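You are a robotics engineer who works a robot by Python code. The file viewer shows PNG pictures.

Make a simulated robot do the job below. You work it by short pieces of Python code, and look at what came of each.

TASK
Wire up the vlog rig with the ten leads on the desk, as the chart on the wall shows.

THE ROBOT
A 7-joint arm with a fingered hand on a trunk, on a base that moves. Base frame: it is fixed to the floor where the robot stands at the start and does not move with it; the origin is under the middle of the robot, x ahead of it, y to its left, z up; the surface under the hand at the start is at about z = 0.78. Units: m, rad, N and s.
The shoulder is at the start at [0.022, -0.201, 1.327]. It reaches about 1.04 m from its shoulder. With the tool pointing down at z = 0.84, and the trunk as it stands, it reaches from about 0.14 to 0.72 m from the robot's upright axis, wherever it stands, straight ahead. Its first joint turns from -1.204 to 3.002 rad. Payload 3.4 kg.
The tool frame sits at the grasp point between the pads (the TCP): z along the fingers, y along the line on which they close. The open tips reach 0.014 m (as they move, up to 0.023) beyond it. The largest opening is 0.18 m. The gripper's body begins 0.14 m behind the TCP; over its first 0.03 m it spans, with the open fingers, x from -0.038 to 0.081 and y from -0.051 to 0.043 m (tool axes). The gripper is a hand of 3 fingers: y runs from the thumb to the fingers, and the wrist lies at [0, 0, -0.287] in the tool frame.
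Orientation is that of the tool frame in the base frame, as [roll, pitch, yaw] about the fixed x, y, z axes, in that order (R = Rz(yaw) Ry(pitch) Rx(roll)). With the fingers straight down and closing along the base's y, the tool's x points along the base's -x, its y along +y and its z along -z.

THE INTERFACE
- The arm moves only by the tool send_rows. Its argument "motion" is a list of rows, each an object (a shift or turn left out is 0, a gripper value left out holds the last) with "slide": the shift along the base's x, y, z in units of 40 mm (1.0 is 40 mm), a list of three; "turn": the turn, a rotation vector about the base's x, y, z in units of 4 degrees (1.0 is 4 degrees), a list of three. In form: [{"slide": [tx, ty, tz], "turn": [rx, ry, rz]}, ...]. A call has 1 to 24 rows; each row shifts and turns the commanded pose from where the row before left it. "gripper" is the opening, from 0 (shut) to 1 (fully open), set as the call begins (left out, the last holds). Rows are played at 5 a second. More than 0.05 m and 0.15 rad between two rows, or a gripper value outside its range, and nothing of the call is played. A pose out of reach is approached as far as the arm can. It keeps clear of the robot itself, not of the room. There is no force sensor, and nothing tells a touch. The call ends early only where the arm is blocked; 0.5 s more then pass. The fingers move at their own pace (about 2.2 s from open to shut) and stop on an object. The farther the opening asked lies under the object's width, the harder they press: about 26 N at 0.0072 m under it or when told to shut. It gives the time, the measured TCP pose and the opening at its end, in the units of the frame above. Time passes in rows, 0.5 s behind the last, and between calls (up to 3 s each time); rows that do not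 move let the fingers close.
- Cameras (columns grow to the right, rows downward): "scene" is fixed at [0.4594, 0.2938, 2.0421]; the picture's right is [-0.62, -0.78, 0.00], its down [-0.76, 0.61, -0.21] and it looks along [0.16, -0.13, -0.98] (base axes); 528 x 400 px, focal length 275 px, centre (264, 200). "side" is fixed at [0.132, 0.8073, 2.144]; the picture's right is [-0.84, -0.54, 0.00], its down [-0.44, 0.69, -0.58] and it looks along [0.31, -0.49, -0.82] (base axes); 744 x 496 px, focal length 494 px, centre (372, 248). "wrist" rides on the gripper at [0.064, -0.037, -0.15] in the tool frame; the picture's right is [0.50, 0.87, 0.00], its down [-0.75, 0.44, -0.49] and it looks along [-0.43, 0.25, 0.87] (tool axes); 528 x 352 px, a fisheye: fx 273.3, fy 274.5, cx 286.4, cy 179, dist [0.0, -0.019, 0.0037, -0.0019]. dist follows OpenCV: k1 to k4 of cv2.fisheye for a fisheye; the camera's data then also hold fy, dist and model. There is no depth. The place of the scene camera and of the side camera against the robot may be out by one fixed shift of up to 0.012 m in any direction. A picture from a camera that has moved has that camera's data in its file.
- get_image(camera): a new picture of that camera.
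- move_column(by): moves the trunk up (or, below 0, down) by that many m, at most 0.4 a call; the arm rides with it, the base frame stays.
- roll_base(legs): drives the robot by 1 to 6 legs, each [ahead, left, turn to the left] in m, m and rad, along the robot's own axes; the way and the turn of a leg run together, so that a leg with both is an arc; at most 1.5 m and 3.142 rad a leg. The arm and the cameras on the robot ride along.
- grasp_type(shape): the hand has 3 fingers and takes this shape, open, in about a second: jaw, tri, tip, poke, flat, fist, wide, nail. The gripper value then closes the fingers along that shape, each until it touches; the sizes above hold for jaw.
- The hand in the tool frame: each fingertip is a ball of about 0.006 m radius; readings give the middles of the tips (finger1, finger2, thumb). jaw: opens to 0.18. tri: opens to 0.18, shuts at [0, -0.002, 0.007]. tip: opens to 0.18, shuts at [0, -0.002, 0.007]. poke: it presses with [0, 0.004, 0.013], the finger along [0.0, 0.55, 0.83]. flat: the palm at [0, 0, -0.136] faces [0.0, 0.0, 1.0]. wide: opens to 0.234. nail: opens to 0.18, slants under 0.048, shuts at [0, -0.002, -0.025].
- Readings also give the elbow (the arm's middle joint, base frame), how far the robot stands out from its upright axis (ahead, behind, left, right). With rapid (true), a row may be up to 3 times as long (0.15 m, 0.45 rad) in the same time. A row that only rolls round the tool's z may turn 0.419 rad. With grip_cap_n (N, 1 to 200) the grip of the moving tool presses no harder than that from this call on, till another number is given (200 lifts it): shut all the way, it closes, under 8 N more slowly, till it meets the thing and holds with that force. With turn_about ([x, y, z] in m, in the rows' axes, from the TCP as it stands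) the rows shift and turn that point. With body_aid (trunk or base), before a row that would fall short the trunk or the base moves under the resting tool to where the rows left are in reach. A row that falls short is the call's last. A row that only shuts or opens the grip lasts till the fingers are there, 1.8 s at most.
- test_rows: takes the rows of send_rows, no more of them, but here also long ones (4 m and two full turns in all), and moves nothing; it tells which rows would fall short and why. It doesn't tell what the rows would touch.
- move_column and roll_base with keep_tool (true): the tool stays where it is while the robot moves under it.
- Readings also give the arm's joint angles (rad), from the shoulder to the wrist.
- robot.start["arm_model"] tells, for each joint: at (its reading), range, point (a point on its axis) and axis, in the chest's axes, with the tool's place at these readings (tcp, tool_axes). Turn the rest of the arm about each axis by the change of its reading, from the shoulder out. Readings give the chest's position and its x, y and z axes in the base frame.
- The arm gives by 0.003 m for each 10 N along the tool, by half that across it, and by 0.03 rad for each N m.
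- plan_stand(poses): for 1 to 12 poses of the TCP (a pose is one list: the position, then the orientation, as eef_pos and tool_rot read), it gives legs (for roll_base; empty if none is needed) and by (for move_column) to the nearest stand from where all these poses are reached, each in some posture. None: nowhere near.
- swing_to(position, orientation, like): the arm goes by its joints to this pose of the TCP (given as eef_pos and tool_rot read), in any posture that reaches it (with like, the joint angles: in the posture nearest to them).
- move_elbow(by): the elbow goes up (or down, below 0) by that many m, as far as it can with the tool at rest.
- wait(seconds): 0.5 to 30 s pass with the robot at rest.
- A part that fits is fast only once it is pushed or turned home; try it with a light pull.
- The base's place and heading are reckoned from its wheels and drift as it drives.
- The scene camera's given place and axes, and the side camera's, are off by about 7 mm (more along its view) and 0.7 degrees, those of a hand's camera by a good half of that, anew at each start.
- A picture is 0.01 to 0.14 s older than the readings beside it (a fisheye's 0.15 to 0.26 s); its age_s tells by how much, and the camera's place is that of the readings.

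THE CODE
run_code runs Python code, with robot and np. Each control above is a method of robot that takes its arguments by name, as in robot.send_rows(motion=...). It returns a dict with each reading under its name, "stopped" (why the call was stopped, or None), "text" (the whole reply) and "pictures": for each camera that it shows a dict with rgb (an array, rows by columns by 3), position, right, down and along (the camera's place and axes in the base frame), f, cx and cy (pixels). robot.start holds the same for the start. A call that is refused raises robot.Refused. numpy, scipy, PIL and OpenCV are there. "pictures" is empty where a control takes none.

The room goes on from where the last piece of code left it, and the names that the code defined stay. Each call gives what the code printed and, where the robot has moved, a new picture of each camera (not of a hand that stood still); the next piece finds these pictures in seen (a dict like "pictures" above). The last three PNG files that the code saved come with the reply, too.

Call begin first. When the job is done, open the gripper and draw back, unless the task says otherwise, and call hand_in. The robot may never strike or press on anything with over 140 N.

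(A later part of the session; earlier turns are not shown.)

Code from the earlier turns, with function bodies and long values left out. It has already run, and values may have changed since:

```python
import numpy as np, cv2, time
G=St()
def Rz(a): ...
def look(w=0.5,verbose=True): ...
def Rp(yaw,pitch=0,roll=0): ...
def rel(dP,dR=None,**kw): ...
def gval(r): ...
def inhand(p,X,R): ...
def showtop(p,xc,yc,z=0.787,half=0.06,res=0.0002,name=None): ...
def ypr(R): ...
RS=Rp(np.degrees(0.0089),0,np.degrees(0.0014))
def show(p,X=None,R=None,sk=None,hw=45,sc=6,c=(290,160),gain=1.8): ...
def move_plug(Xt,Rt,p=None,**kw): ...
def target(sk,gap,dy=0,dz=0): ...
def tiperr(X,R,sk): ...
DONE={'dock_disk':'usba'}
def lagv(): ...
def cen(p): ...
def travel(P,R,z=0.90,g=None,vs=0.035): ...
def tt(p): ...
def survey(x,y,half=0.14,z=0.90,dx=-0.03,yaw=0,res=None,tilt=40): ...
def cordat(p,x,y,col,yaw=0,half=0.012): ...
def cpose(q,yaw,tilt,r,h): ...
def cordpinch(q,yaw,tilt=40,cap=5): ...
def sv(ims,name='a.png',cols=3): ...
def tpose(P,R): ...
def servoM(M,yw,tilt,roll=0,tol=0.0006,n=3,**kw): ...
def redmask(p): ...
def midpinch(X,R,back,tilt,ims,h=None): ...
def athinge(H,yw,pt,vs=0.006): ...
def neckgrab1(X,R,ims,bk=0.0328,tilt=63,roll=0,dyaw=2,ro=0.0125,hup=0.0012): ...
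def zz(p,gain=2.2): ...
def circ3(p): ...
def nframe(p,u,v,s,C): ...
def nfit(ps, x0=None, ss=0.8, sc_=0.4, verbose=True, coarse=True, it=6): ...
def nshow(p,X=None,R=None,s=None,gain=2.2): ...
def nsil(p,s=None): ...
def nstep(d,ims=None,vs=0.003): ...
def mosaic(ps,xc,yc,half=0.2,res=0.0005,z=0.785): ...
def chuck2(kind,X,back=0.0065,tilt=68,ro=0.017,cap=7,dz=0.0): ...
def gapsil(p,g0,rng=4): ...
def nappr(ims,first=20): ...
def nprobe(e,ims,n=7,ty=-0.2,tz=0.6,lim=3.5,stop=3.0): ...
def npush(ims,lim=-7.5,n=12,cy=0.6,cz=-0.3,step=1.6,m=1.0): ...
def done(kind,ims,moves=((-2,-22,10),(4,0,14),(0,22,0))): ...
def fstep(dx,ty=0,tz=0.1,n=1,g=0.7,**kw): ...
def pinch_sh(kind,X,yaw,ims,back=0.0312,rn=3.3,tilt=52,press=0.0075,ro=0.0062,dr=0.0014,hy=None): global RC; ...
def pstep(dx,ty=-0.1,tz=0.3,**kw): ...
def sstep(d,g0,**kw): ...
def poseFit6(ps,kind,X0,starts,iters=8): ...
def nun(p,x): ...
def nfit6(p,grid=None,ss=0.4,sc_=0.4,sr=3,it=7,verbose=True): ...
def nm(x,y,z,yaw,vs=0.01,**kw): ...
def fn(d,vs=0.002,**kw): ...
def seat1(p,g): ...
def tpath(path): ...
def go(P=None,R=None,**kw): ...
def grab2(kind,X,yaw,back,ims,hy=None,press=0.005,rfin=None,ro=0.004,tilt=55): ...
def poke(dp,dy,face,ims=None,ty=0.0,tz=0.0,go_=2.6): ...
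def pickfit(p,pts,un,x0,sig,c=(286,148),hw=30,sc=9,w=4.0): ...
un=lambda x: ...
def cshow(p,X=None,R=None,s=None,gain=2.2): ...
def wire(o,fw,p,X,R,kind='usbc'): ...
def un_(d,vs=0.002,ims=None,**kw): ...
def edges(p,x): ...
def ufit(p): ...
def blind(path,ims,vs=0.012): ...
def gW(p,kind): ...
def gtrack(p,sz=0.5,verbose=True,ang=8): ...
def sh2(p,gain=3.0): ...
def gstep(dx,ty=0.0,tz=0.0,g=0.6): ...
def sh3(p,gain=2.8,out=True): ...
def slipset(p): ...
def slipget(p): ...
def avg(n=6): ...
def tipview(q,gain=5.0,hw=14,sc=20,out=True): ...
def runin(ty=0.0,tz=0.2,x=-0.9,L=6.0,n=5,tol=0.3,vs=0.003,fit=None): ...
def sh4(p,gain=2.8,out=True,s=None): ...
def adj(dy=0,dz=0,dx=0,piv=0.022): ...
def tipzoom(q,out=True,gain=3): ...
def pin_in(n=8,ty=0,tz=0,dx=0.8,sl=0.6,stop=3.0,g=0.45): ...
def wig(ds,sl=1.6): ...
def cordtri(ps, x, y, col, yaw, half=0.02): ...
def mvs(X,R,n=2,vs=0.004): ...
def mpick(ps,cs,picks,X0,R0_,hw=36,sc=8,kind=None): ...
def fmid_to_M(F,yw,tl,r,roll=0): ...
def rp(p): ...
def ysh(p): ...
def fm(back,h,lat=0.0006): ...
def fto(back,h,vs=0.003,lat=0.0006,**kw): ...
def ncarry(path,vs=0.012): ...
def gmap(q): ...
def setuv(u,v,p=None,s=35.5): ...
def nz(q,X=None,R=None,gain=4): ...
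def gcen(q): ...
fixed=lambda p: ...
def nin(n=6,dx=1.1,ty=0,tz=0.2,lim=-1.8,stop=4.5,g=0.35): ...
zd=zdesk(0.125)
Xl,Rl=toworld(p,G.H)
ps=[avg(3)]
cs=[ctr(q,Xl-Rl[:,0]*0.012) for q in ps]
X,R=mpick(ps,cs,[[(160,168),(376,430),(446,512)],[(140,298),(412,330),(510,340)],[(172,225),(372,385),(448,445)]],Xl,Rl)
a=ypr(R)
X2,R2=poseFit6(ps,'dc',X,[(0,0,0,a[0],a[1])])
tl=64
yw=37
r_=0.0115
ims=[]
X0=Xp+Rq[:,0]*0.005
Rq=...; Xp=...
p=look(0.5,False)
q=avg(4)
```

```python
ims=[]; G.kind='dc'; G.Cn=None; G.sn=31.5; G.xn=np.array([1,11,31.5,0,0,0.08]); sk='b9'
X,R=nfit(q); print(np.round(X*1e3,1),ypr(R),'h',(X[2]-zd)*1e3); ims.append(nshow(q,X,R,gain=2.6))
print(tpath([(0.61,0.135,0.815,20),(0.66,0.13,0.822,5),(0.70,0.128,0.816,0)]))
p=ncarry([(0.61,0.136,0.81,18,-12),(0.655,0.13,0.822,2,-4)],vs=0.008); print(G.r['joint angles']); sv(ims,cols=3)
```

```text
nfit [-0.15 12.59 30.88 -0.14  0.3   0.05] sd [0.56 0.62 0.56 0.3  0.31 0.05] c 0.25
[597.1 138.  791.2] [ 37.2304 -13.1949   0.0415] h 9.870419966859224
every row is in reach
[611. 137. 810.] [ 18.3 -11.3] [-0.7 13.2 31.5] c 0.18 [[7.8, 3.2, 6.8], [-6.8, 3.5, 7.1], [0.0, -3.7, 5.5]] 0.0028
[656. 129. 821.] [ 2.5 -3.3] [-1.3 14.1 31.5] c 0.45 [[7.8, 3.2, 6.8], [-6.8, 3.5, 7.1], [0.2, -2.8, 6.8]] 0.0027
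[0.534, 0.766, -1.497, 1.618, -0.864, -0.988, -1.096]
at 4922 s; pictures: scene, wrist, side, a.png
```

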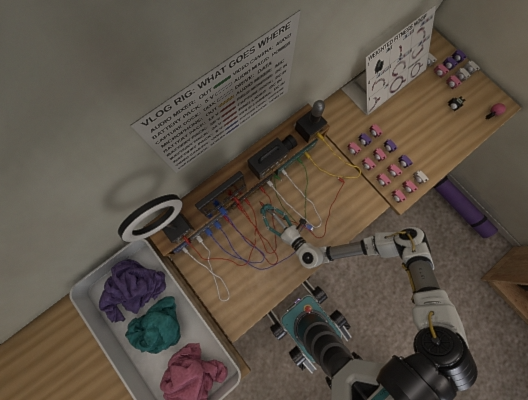

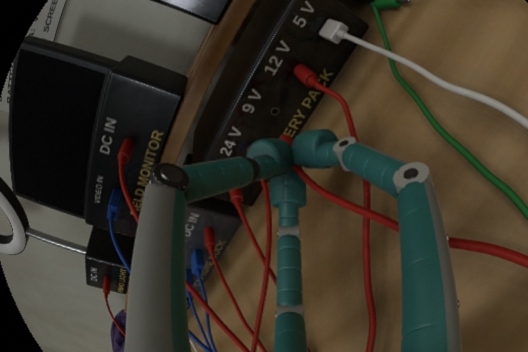

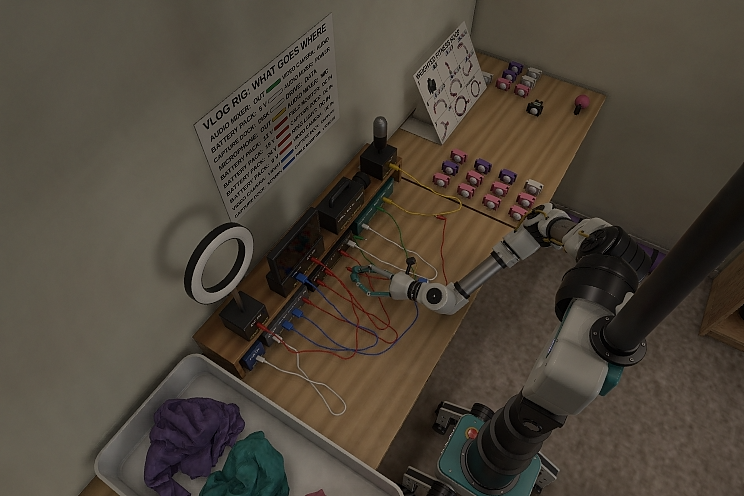

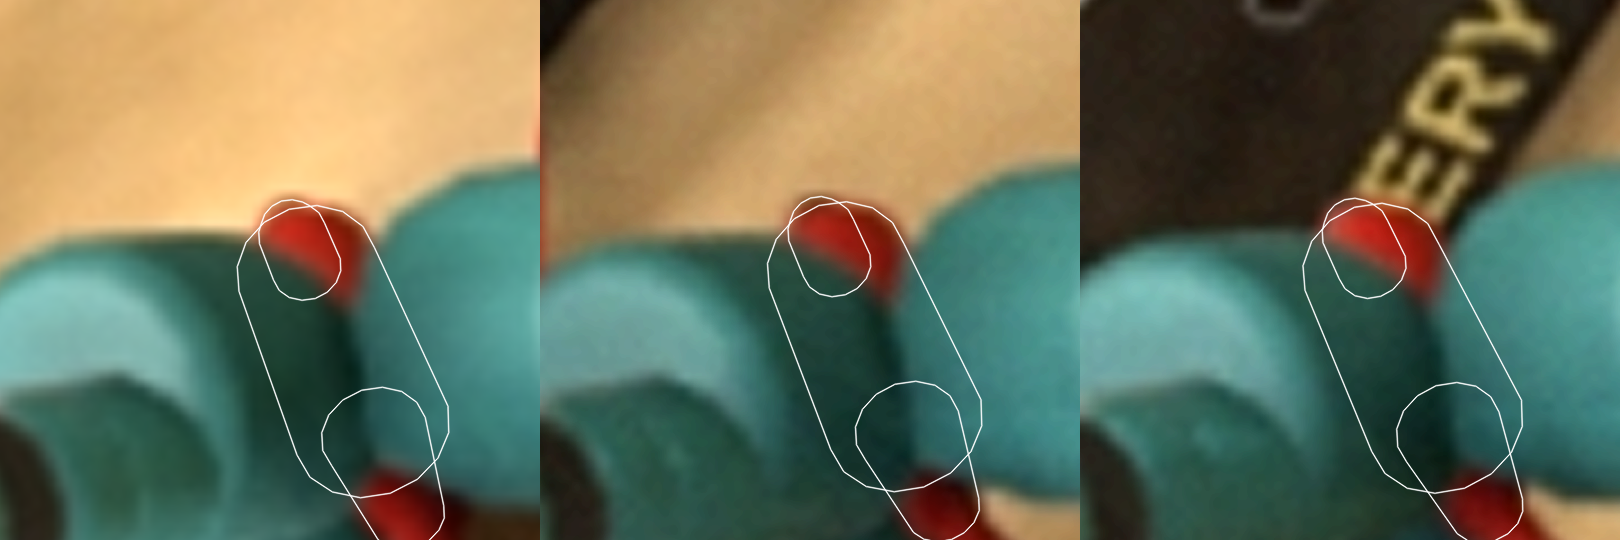

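```python
ims=[]; G.xn=np.array([-0.7,13.2,31.5,0,0.2,0.08]); X,R=nframe(G.p,-0.7,13.2,31.5,G.Cn+[0,0.0002,0]); G.H=inhand(G.p,X,R)
def nz(q,X=None,R=None,gain=4): return show(q,X,R,sk,c=(285,139),hw=16,sc=17,gain=gain)
def gcen(q):
    a=q['rgb'].astype(np.float32)[126:148,274:298]; g=np.clip((a[...,0]/(a[...,1]+6)-1.6)/0.8,0,1); ys,xs=np.mgrid[126:148,274:298]
    return np.round([(g*xs).sum()/(g.sum()+1e-6),(g*ys).sum()/(g.sum()+1e-6),g.sum()],1)
move_plug(*target(sk,0.008),vs=0.008,vr=0.04); q=avg(3); X,R=fixed(q); print(np.round(tiperr(X,R,sk),1),np.round(ypr(R),1),gcen(q),tt(q)); ims.append(nz(q,X,R))
p,e=runin(ty=0,tz=0.1,x=-1.2,n=3,tol=0.45,fit=fixed,L=5); q=avg(4); X,R=fixed(q); print(np.round(ypr(R),1),gcen(q)); ims+=[nz(q,X,R),nz(q)]
sv(ims,cols=3)
```

```text
[-7.7  1.5  0.4] [ 0.9 -0.2  0.1] [286.6 137.9  75.6] [[7.8, 3.2, 6.8], [-6.8, 3.5, 7.1], [0.2, -2.8, 6.8]]
run 0 [-2.78 -0.09  0.19] [[7.8, 3.2, 6.8], [-6.8, 3.5, 7.1], [0.2, -2.8, 6.8]] 
[ 0.9 -0.2  0.1] [286.5 137.8  76.5]
at 4927 s; pictures: scene, wrist, side, a.png
```

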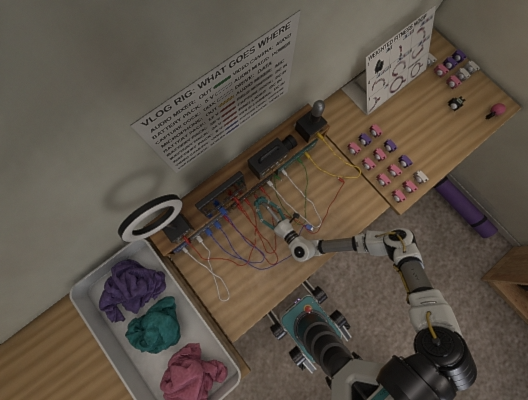

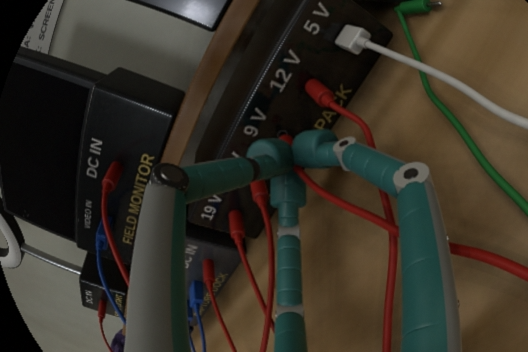

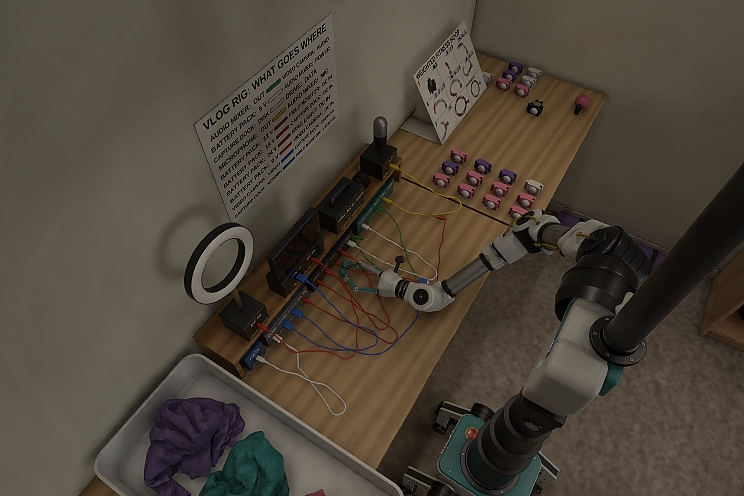

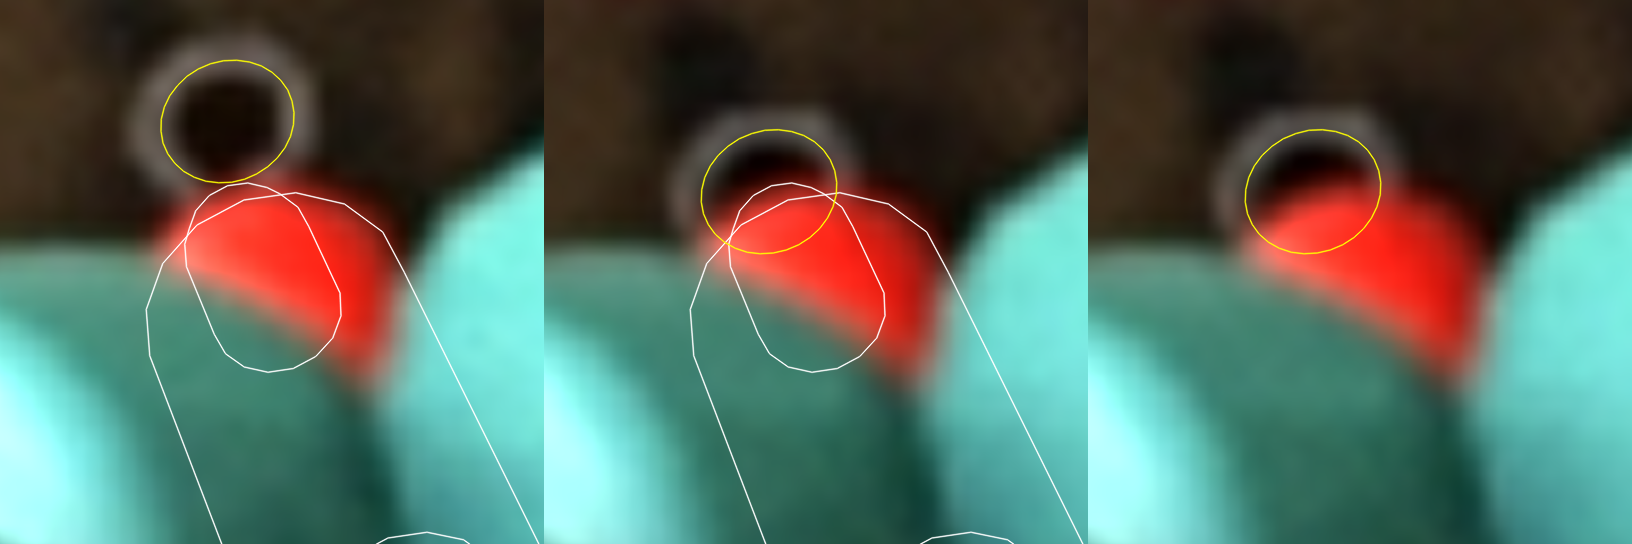

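```python
ims=[]
def nin(n=6,dx=1.1,ty=0,tz=0.2,lim=-1.8,stop=4.5,g=0.35,dfl=99):
    c0=gcen(G.p)
    for k in range(n):
        X,R=fixed(G.p); e=tiperr(X,R,sk); rel(RS@np.r_[dx,np.clip([ty-e[1],tz-e[2]],-1,1)*g]*1e-3,vs=0.002); q=avg(2); X,R=fixed(q); e=tiperr(X,R,sk); c=gcen(q)
        print(np.round(e,1),'lag',np.round(lagv(),1),c,tt(q),G.r['width']); ims.append(nz(q,X,R))
        if lagv()[0]<lim or e[0]>stop or np.linalg.norm(c[:2]-c0[:2])>dfl: break
    return q
q=nin(7,dx=1.1,tz=0.1,stop=3.5,lim=-1.6,dfl=1.3); sv(ims[-6:],cols=3)
```

```text
[-1.4 -0.2 -0.3] lag [ 0.3 -0.1 -0.5] [286.5 137.8  76.3] [[7.8, 3.2, 6.8], [-6.8, 3.5, 7.1], [0.2, -2.8, 6.8]] 0.0027
[-0.2  0.7 -0.4] lag [ 0.4  0.7 -0.7] [286.4 137.8  77.5] [[7.8, 3.2, 6.8], [-6.8, 3.5, 7.1], [0.2, -2.8, 6.8]] 0.0027
[ 0.6 -0.3  1.1] lag [0.1 0.  0.7] [286.5 138.   73.6] [[7.8, 3.2, 6.8], [-6.8, 3.5, 7.1], [0.2, -2.8, 6.8]] 0.0027
[1.4 0.3 0.7] lag [-0.2  0.4  0.5] [286.5 138.   71.1] [[7.8, 3.2, 6.8], [-6.8, 3.5, 7.1], [0.2, -2.8, 6.8]] 0.0027
[2.5 0.3 0. ] lag [-0.2  0.6  0.1] [287.2 138.2  66. ] [[7.8, 3.2, 6.8], [-6.8, 3.5, 7.1], [0.2, -2.8, 6.8]] 0.0027
[ 3.3  0.1 -0.6] lag [-0.5  0.4 -0.6] [286.9 138.3  65.4] [[7.8, 3.2, 6.8], [-6.8, 3.5, 7.1], [0.2, -2.8, 6.8]] 0.0027
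[ 4.1 -0.1  0.2] lag [-0.8  0.3  0.1] [287.4 138.5  59.8] [[7.8, 3.2, 6.8], [-6.8, 3.5, 7.1], [0.2, -2.8, 6.8]] 0.0027
at 4934 s; pictures: scene, wrist, side, a.png
```

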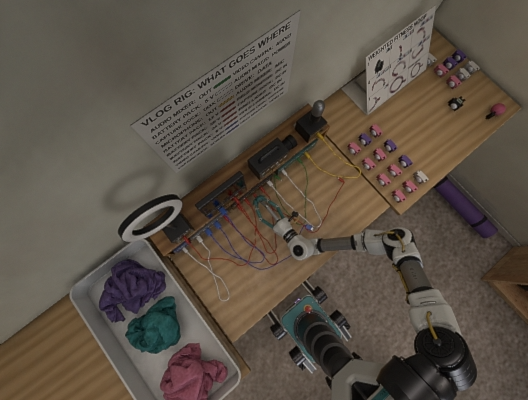

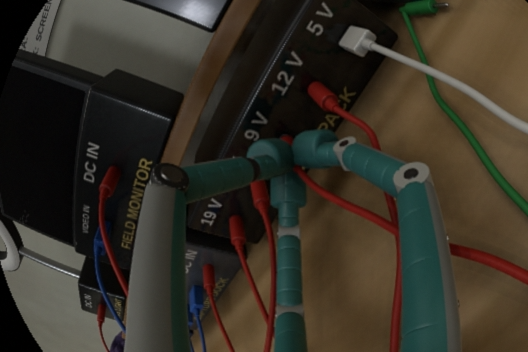

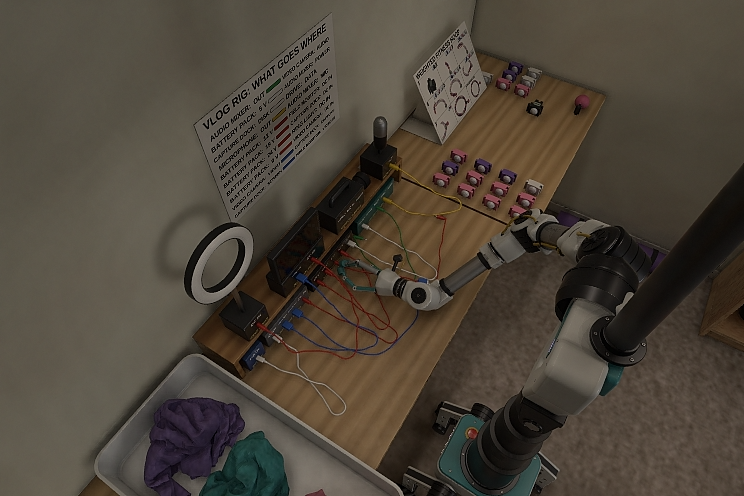

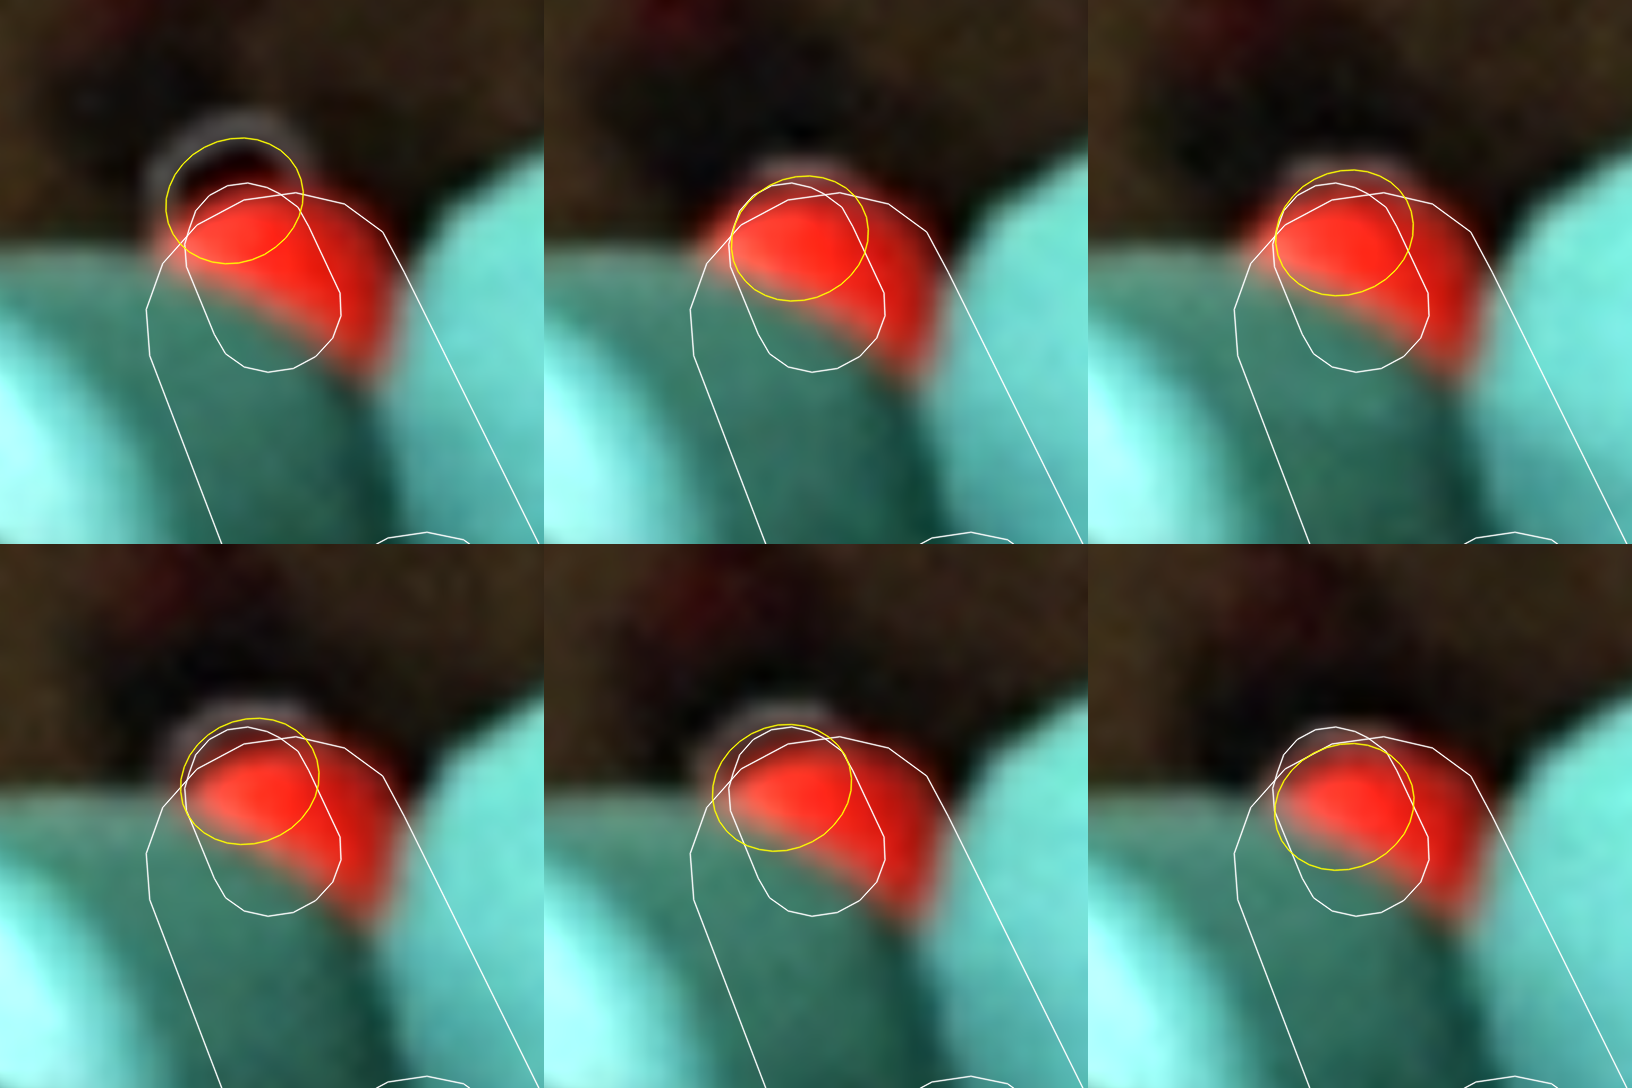

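```python
ims=[]
q=nin(10,dx=1.4,ty=0.2,tz=0.5,stop=13,lim=-7.0,g=0.45,dfl=3.0); print(np.round(cen(G.p),1)); sv(ims[-6:],cols=3)
```

```text
[4.5 0.5 0.4] lag [-1.8  0.8  0.1] [287.6 138.5  63.8] [[7.8, 3.2, 6.8], [-6.8, 3.5, 7.1], [0.2, -2.8, 6.8]] 0.0027
[5.4 0.7 0.4] lag [-2.3  1.1  0.1] [287.8 138.5  65.4] [[7.8, 3.2, 6.8], [-6.8, 3.5, 7.1], [-0.2, -2.8, 5.3]] 0.0028
[5.9 0.5 0.2] lag [-3.1  1.2 -0.1] [287.7 138.5  64.7] [[7.8, 3.2, 6.8], [-6.8, 3.5, 7.1], [-0.2, -2.8, 5.3]] 0.0028
[ 6.9 -0.  -0.3] lag [-3.6  0.7 -0.7] [287.6 138.7  57.5] [[7.8, 3.2, 6.8], [-6.8, 3.5, 7.1], [-0.2, -2.8, 5.3]] 0.003
[7.6 0.1 0.1] lag [-4.3  0.7 -0.6] [287.7 138.7  61.4] [[7.8, 3.2, 6.8], [-6.8, 3.5, 7.1], [-0.2, -2.8, 5.3]] 0.0029
[ 7.9  0.3 -0.3] lag [-5.4  0.8 -1.2] [287.6 138.6  64.2] [[7.8, 3.2, 6.8], [-6.8, 3.5, 7.1], [0.5, -1.8, 5.0]] 0.0029
[10.9  0.1  0.8] lag [-3.7  0.7 -0.5] [287.7 138.7  64.5] [[7.8, 3.2, 6.8], [-6.7, 3.5, 6.8], [0.5, -1.8, 5.0]] 0.003
[12.1 -0.   0.6] lag [-4.   0.5 -0.6] [287.6 138.7  61.9] [[7.8, 3.2, 6.8], [-6.7, 3.5, 6.8], [0.5, -1.8, 5.0]] 0.003
[12.1  0.2  0.4] lag [-5.3  0.7 -0.7] [287.5 138.5  65.5] [[7.8, 3.2, 6.8], [-6.7, 3.5, 6.8], [0.5, -1.8, 5.0]] 0.003
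[12.5  0.4  0.3] lag [-6.4  0.8 -0.9] [287.6 138.5  68.3] [[9.3, 3.4, 7.3], [-6.7, 3.5, 6.8], [0.5, -1.8, 5.0]] 0.0034
[-29.4  -0.1   2.9]
at 4944 s; pictures: scene, wrist, side, a.png
```

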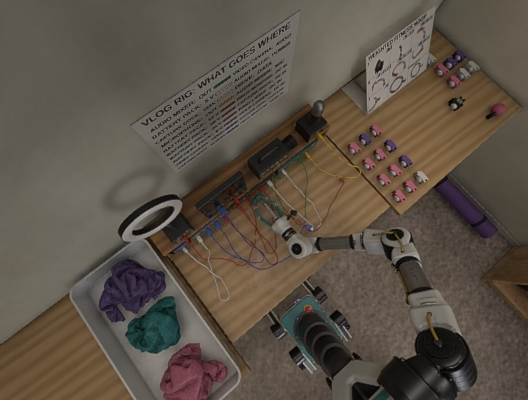

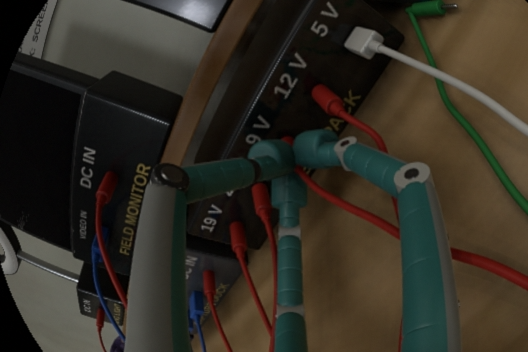

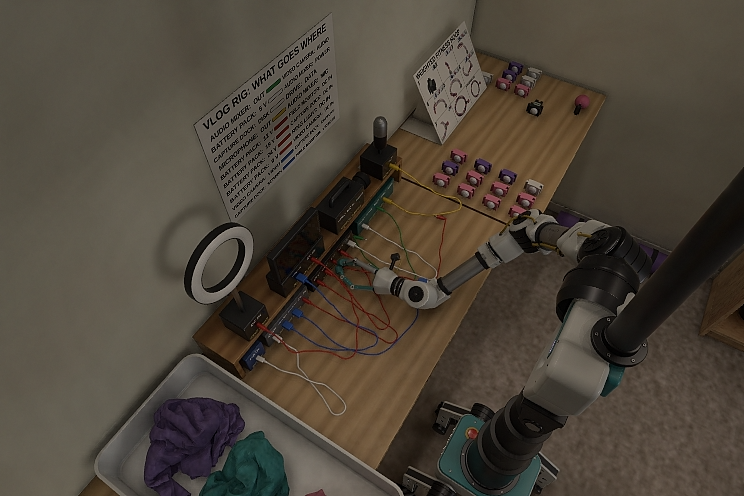

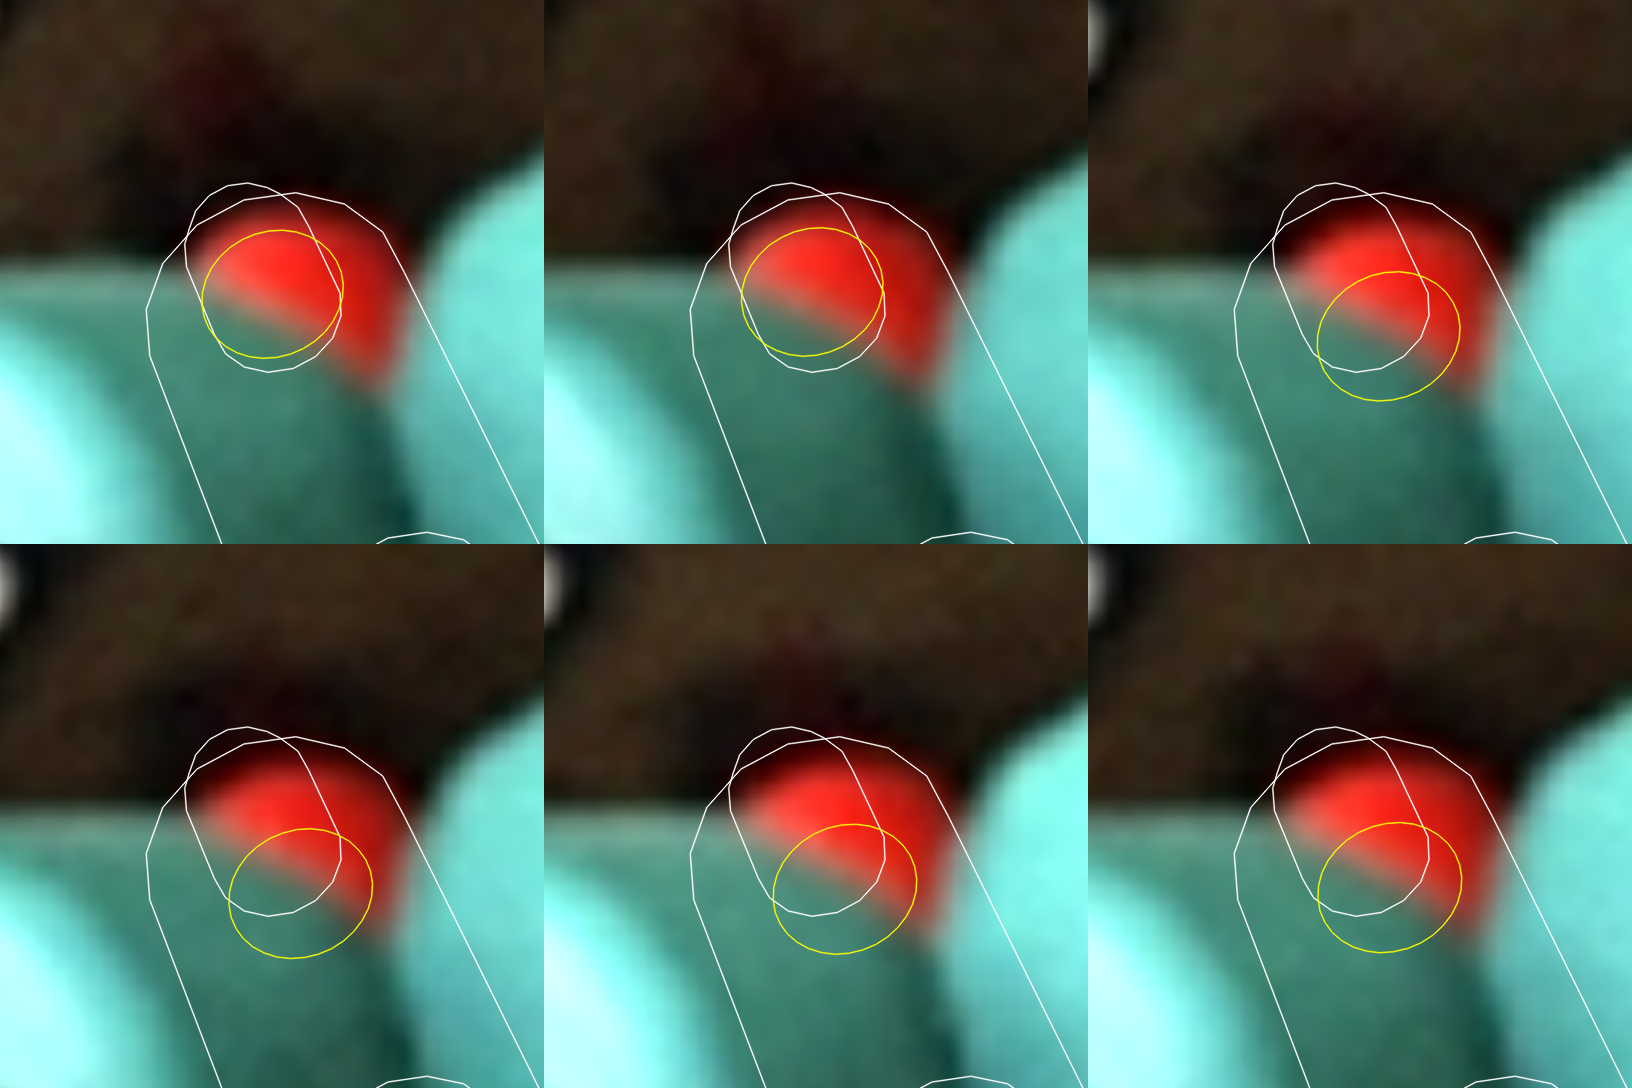

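```python
ims=[]; q=nin(1,dx=1.3,ty=0.2,tz=0.3,stop=14,lim=-8.0); ims=[]
x=done('dc',ims,moves=((-2,-10,12),(2,-6,14),(0,14,0))); sv(ims,cols=2); print(len(DONE))
```

```text
[12.7  0.6  0.2] lag [-7.5  1.1 -0.9] [287.7 138.6  68.9] [[9.3, 3.4, 7.3], [-6.7, 3.5, 6.8], [0.5, -1.8, 5.0]] 0.0036
[-7.5  1.  -0.8] cen [-29.5   0.1   3.6] lag [-0.8 -0.2  0.1] w 0.0028
b9 body front (gap,y,z) [-0.75  0.23  0.21] ypr [ 1.4 -1.6  0. ] dl 0.24 cost 0.2
17
at 4954 s; pictures: scene, wrist, side, a.png
```

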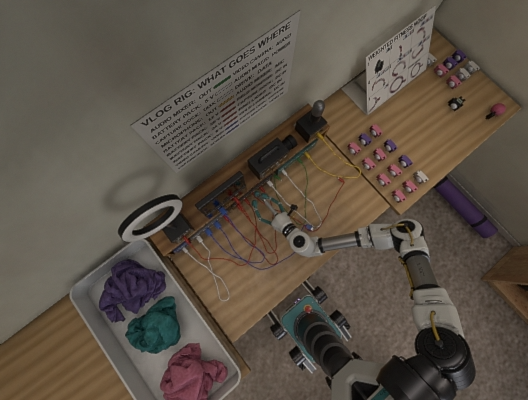

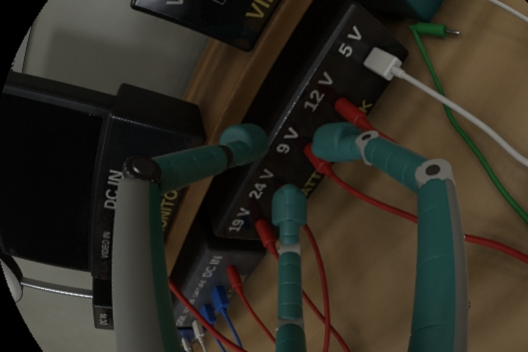

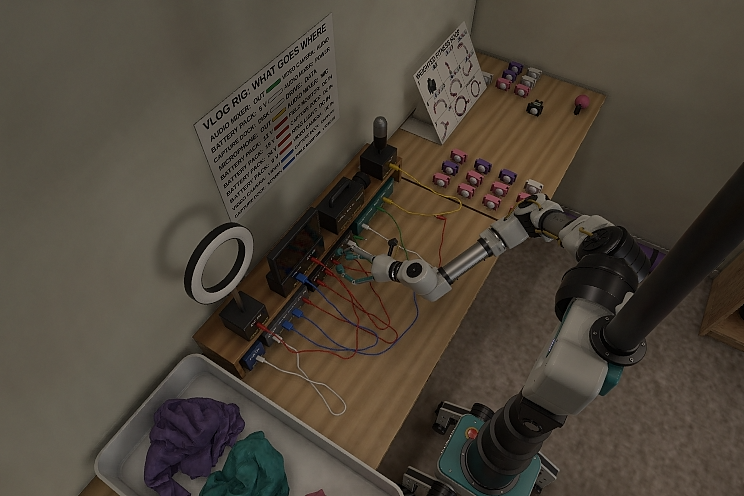

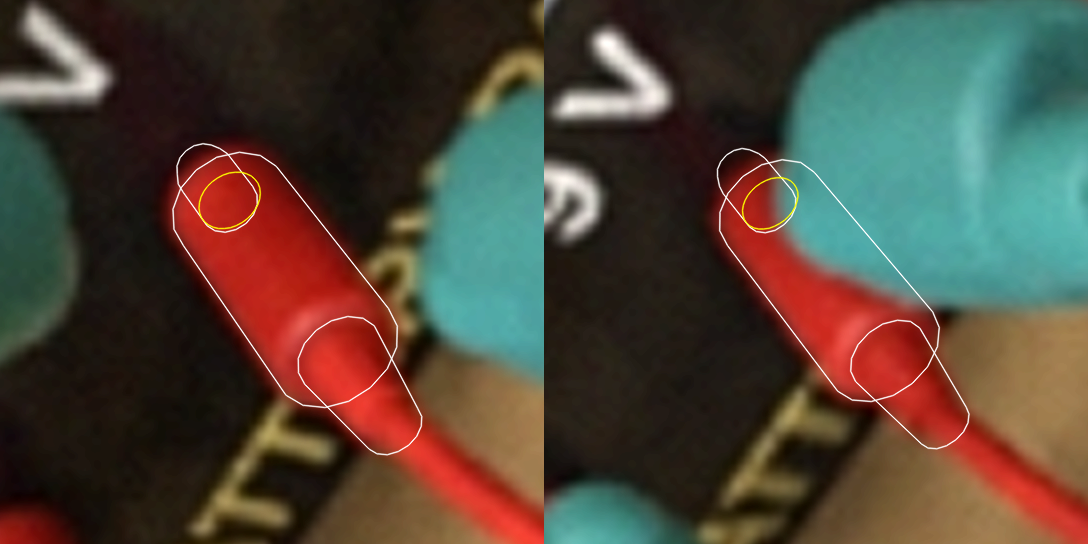

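```python
rel([-0.02,0,0.02],vs=0.015); look(0.5,False)
o1=survey(0.56,0.0,half=0.2,z=0.93,dx=-0.02,yaw=0); pA=G.p
o2=survey(0.50,-0.06,half=0.22,z=0.93,dx=-0.04,yaw=-30,tilt=35); pB=G.p; print(G.r['joint angles'])
sv([o1,o2],cols=2)
```

```text
nlm 22 elbow [0.1347, -0.2568, 1.2227]
nlm 15 elbow [0.1269, -0.2607, 1.2175]
[0.752, 1.246, -1.417, 2.452, 0.312, -1.531, -1.3]
at 4962 s; pictures: scene, wrist, side, a.png
```

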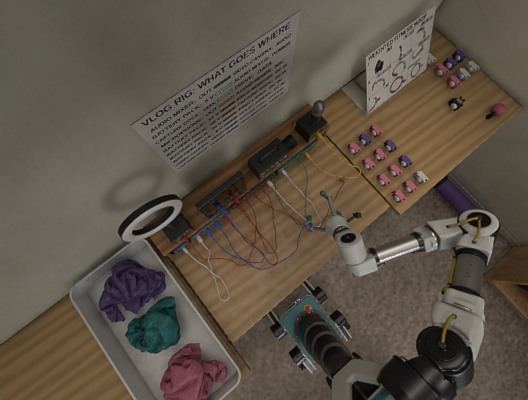

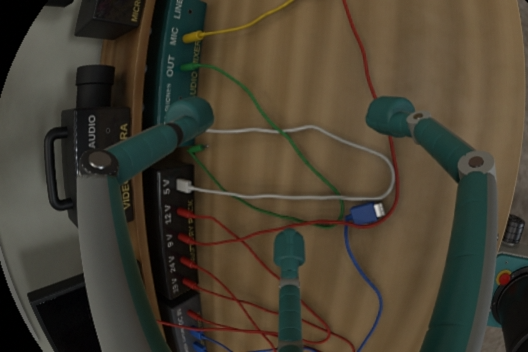

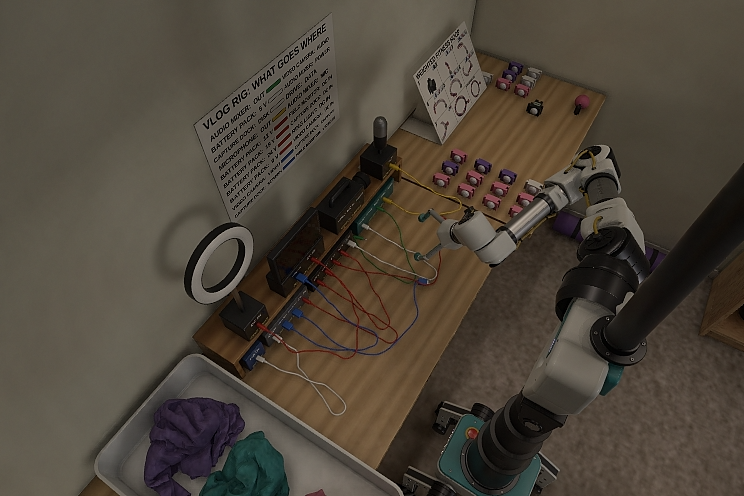

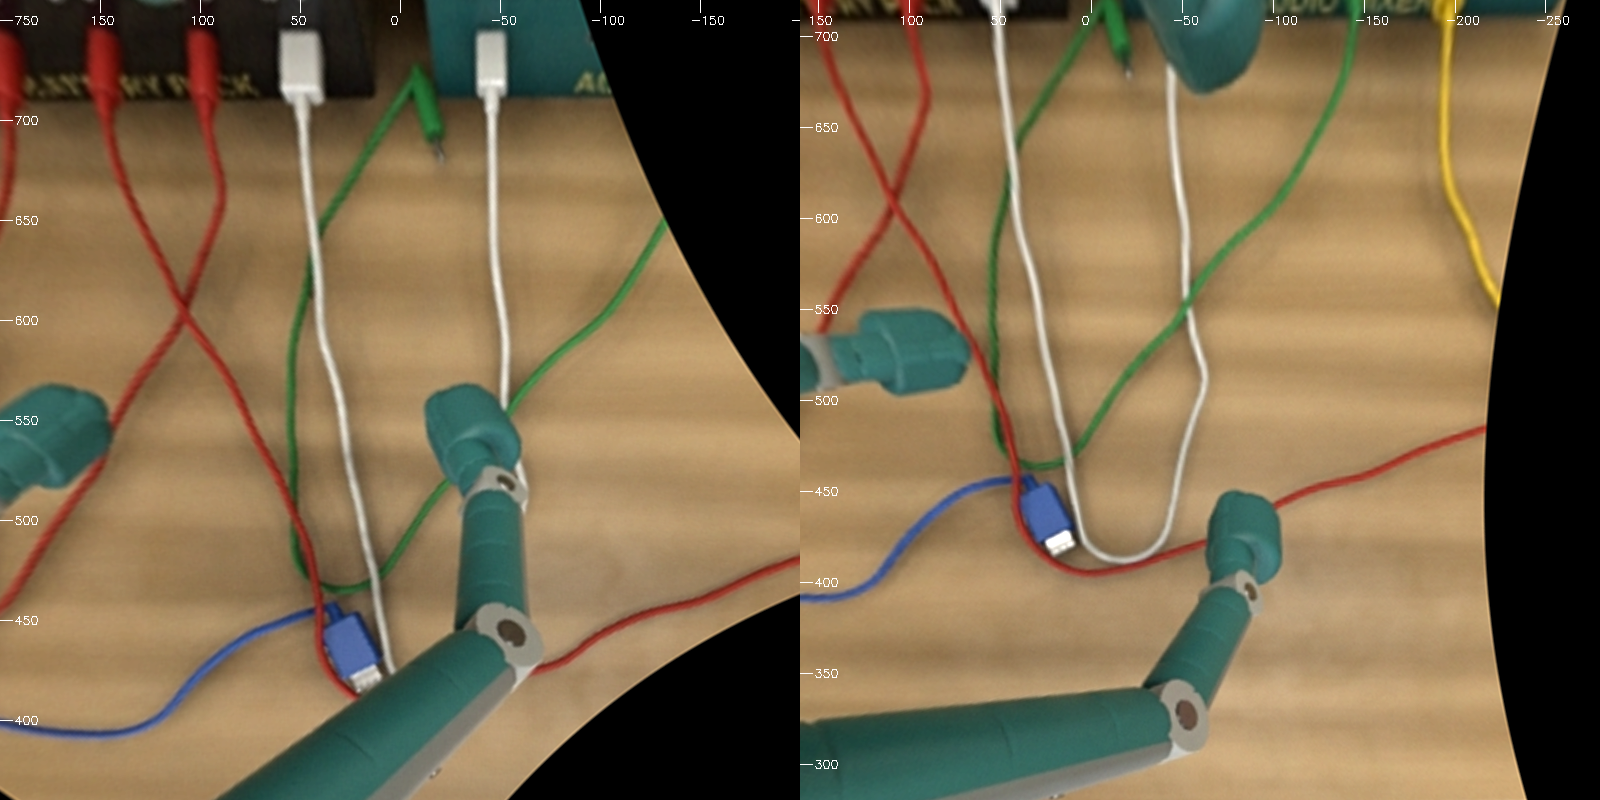

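```python
ims=[]; P,R=cpose([0.682,0.016],-15,32,0.012,0.045); print(tpose(P,R))
travel(P+[-0.01,0,0],R,z=0.90,g=gval(0.016)); p=avg(3); print(G.r['joint angles'])
o=showtop(p,0.685,0.005,z=0.784,half=0.06,res=0.0002); q_=cordat(p,0.682,0.016,'green',yaw=-30); print(q_); sv([o])
```

```text
every row is in reach
[0.911, 0.822, -1.422, 1.709, 0.49, -1.143, -1.749]
cord off [3.6 4.3 3.2]
[0.6838 0.0192 0.7834]
at 4965 s; pictures: scene, wrist, side, a.png
```

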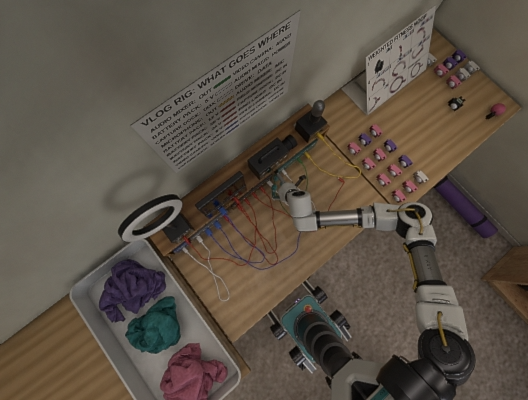

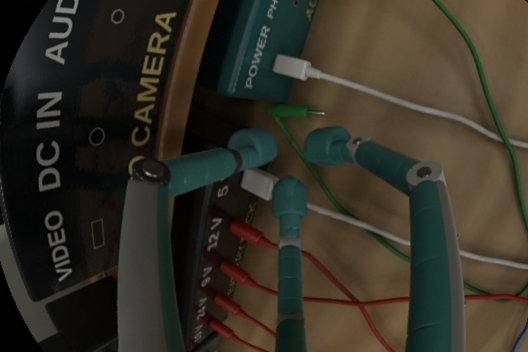

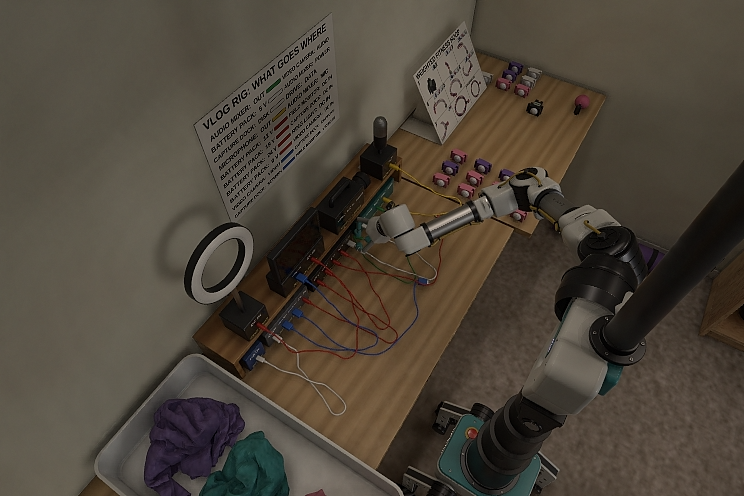

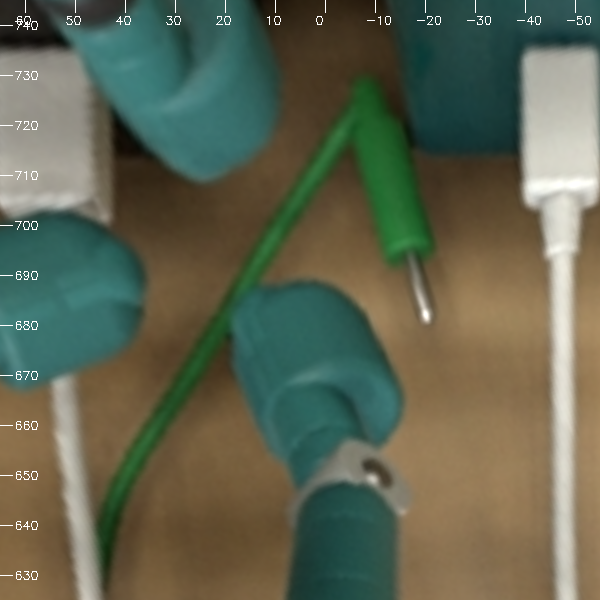

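```python
ims=[]; rel([-0.03,0,0.04],vs=0.015); look(0.5,False)
P,R=cpose([0.497,-0.010],-33,40,0.012,0.04); travel(P,R,z=0.89,g=gval(0.016)); p=look(0.5,False)
q_=cordat(p,0.497,-0.010,'green',yaw=-33); print(q_,G.r['joint angles'])
p=cordpinch(q_,-33); ims.append(show(p,hw=135,sc=2,gain=2.2))
for d in [(0,0,0.012),(-0.005,-0.05,0.003),(-0.012,-0.06,0)]:
    rel(d,vs=0.008); p=look(0.5,False); print(tt(p),G.r['width']); ims.append(show(p,hw=135,sc=2,gain=2.2))
sv(ims,cols=2)
```

```text
cord off [2.7 3.6 nan]
[ 0.4987 -0.0073  0.7834] [0.661, 0.99, -1.506, 2.138, 0.068, -1.51, -1.183]
cordpinch w 0.0002 [[0.7, -6.5, 6.2], [5.9, 4.0, 5.9], [7.4, -4.2, 9.4]]
[[4.7, 2.7, 8.8], [-5.9, 3.1, 8.9], [-0.1, -3.3, 9.0]] 0.0002
[[4.7, 2.7, 8.8], [-5.8, 3.7, 9.4], [-0.1, -3.3, 9.0]] 0.0002
[[4.7, 2.7, 8.8], [-6.7, 3.4, 7.9], [-0.1, -3.3, 9.0]] 0.0002
at 4986 s; pictures: scene, wrist, side, a.png
```

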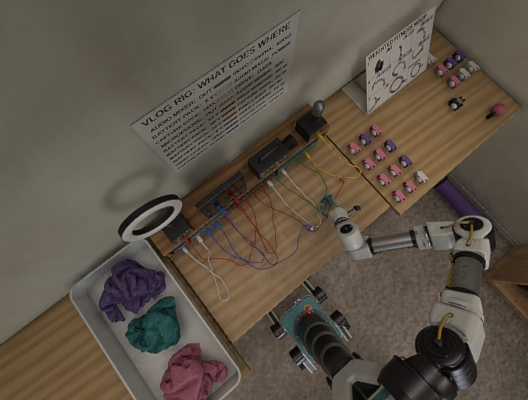

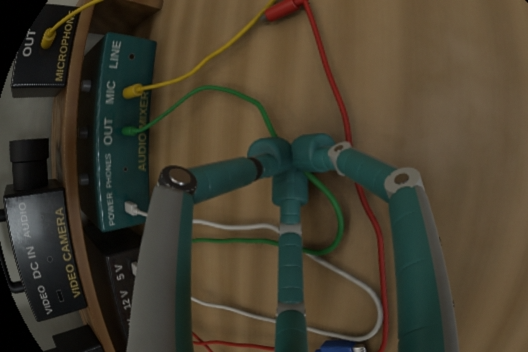

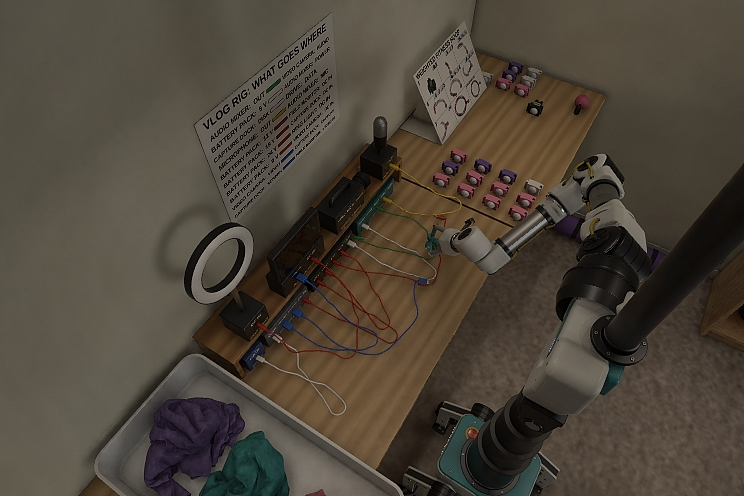

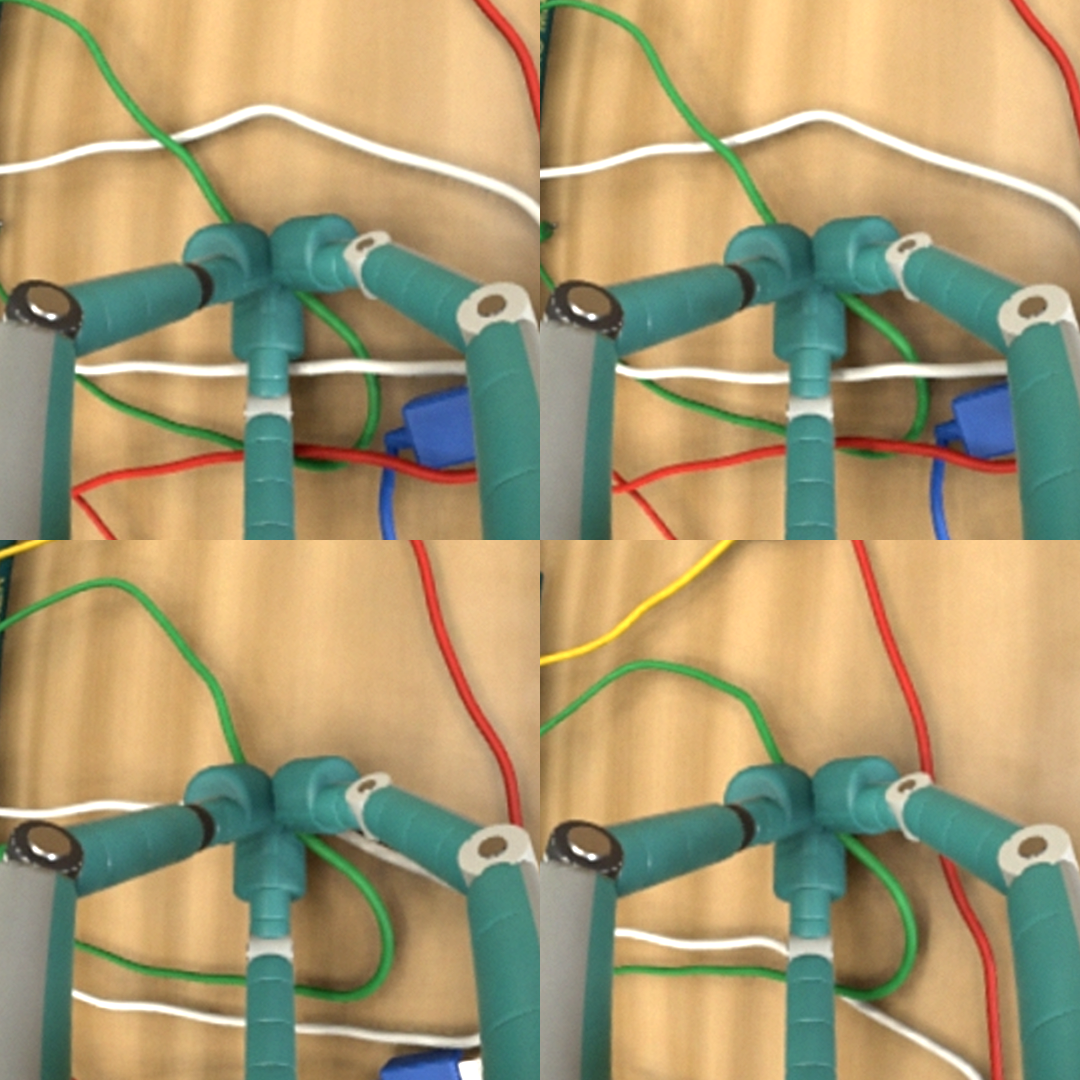

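```python
rel([0,0,-0.011],vs=0.006); rel([0,0,0],gripper=gval(0.013),hold=3); rel([0,0,0.03],vs=0.015,grip_cap_n=200); look(0.5,False)
o1=survey(0.60,-0.07,half=0.17,z=0.92,dx=-0.05,yaw=-15); pA=G.p; sv([o1])
```

```text
nlm 25 elbow [0.1349, -0.2581, 1.2246]
at 4993 s; pictures: scene, wrist, side, a.png
```

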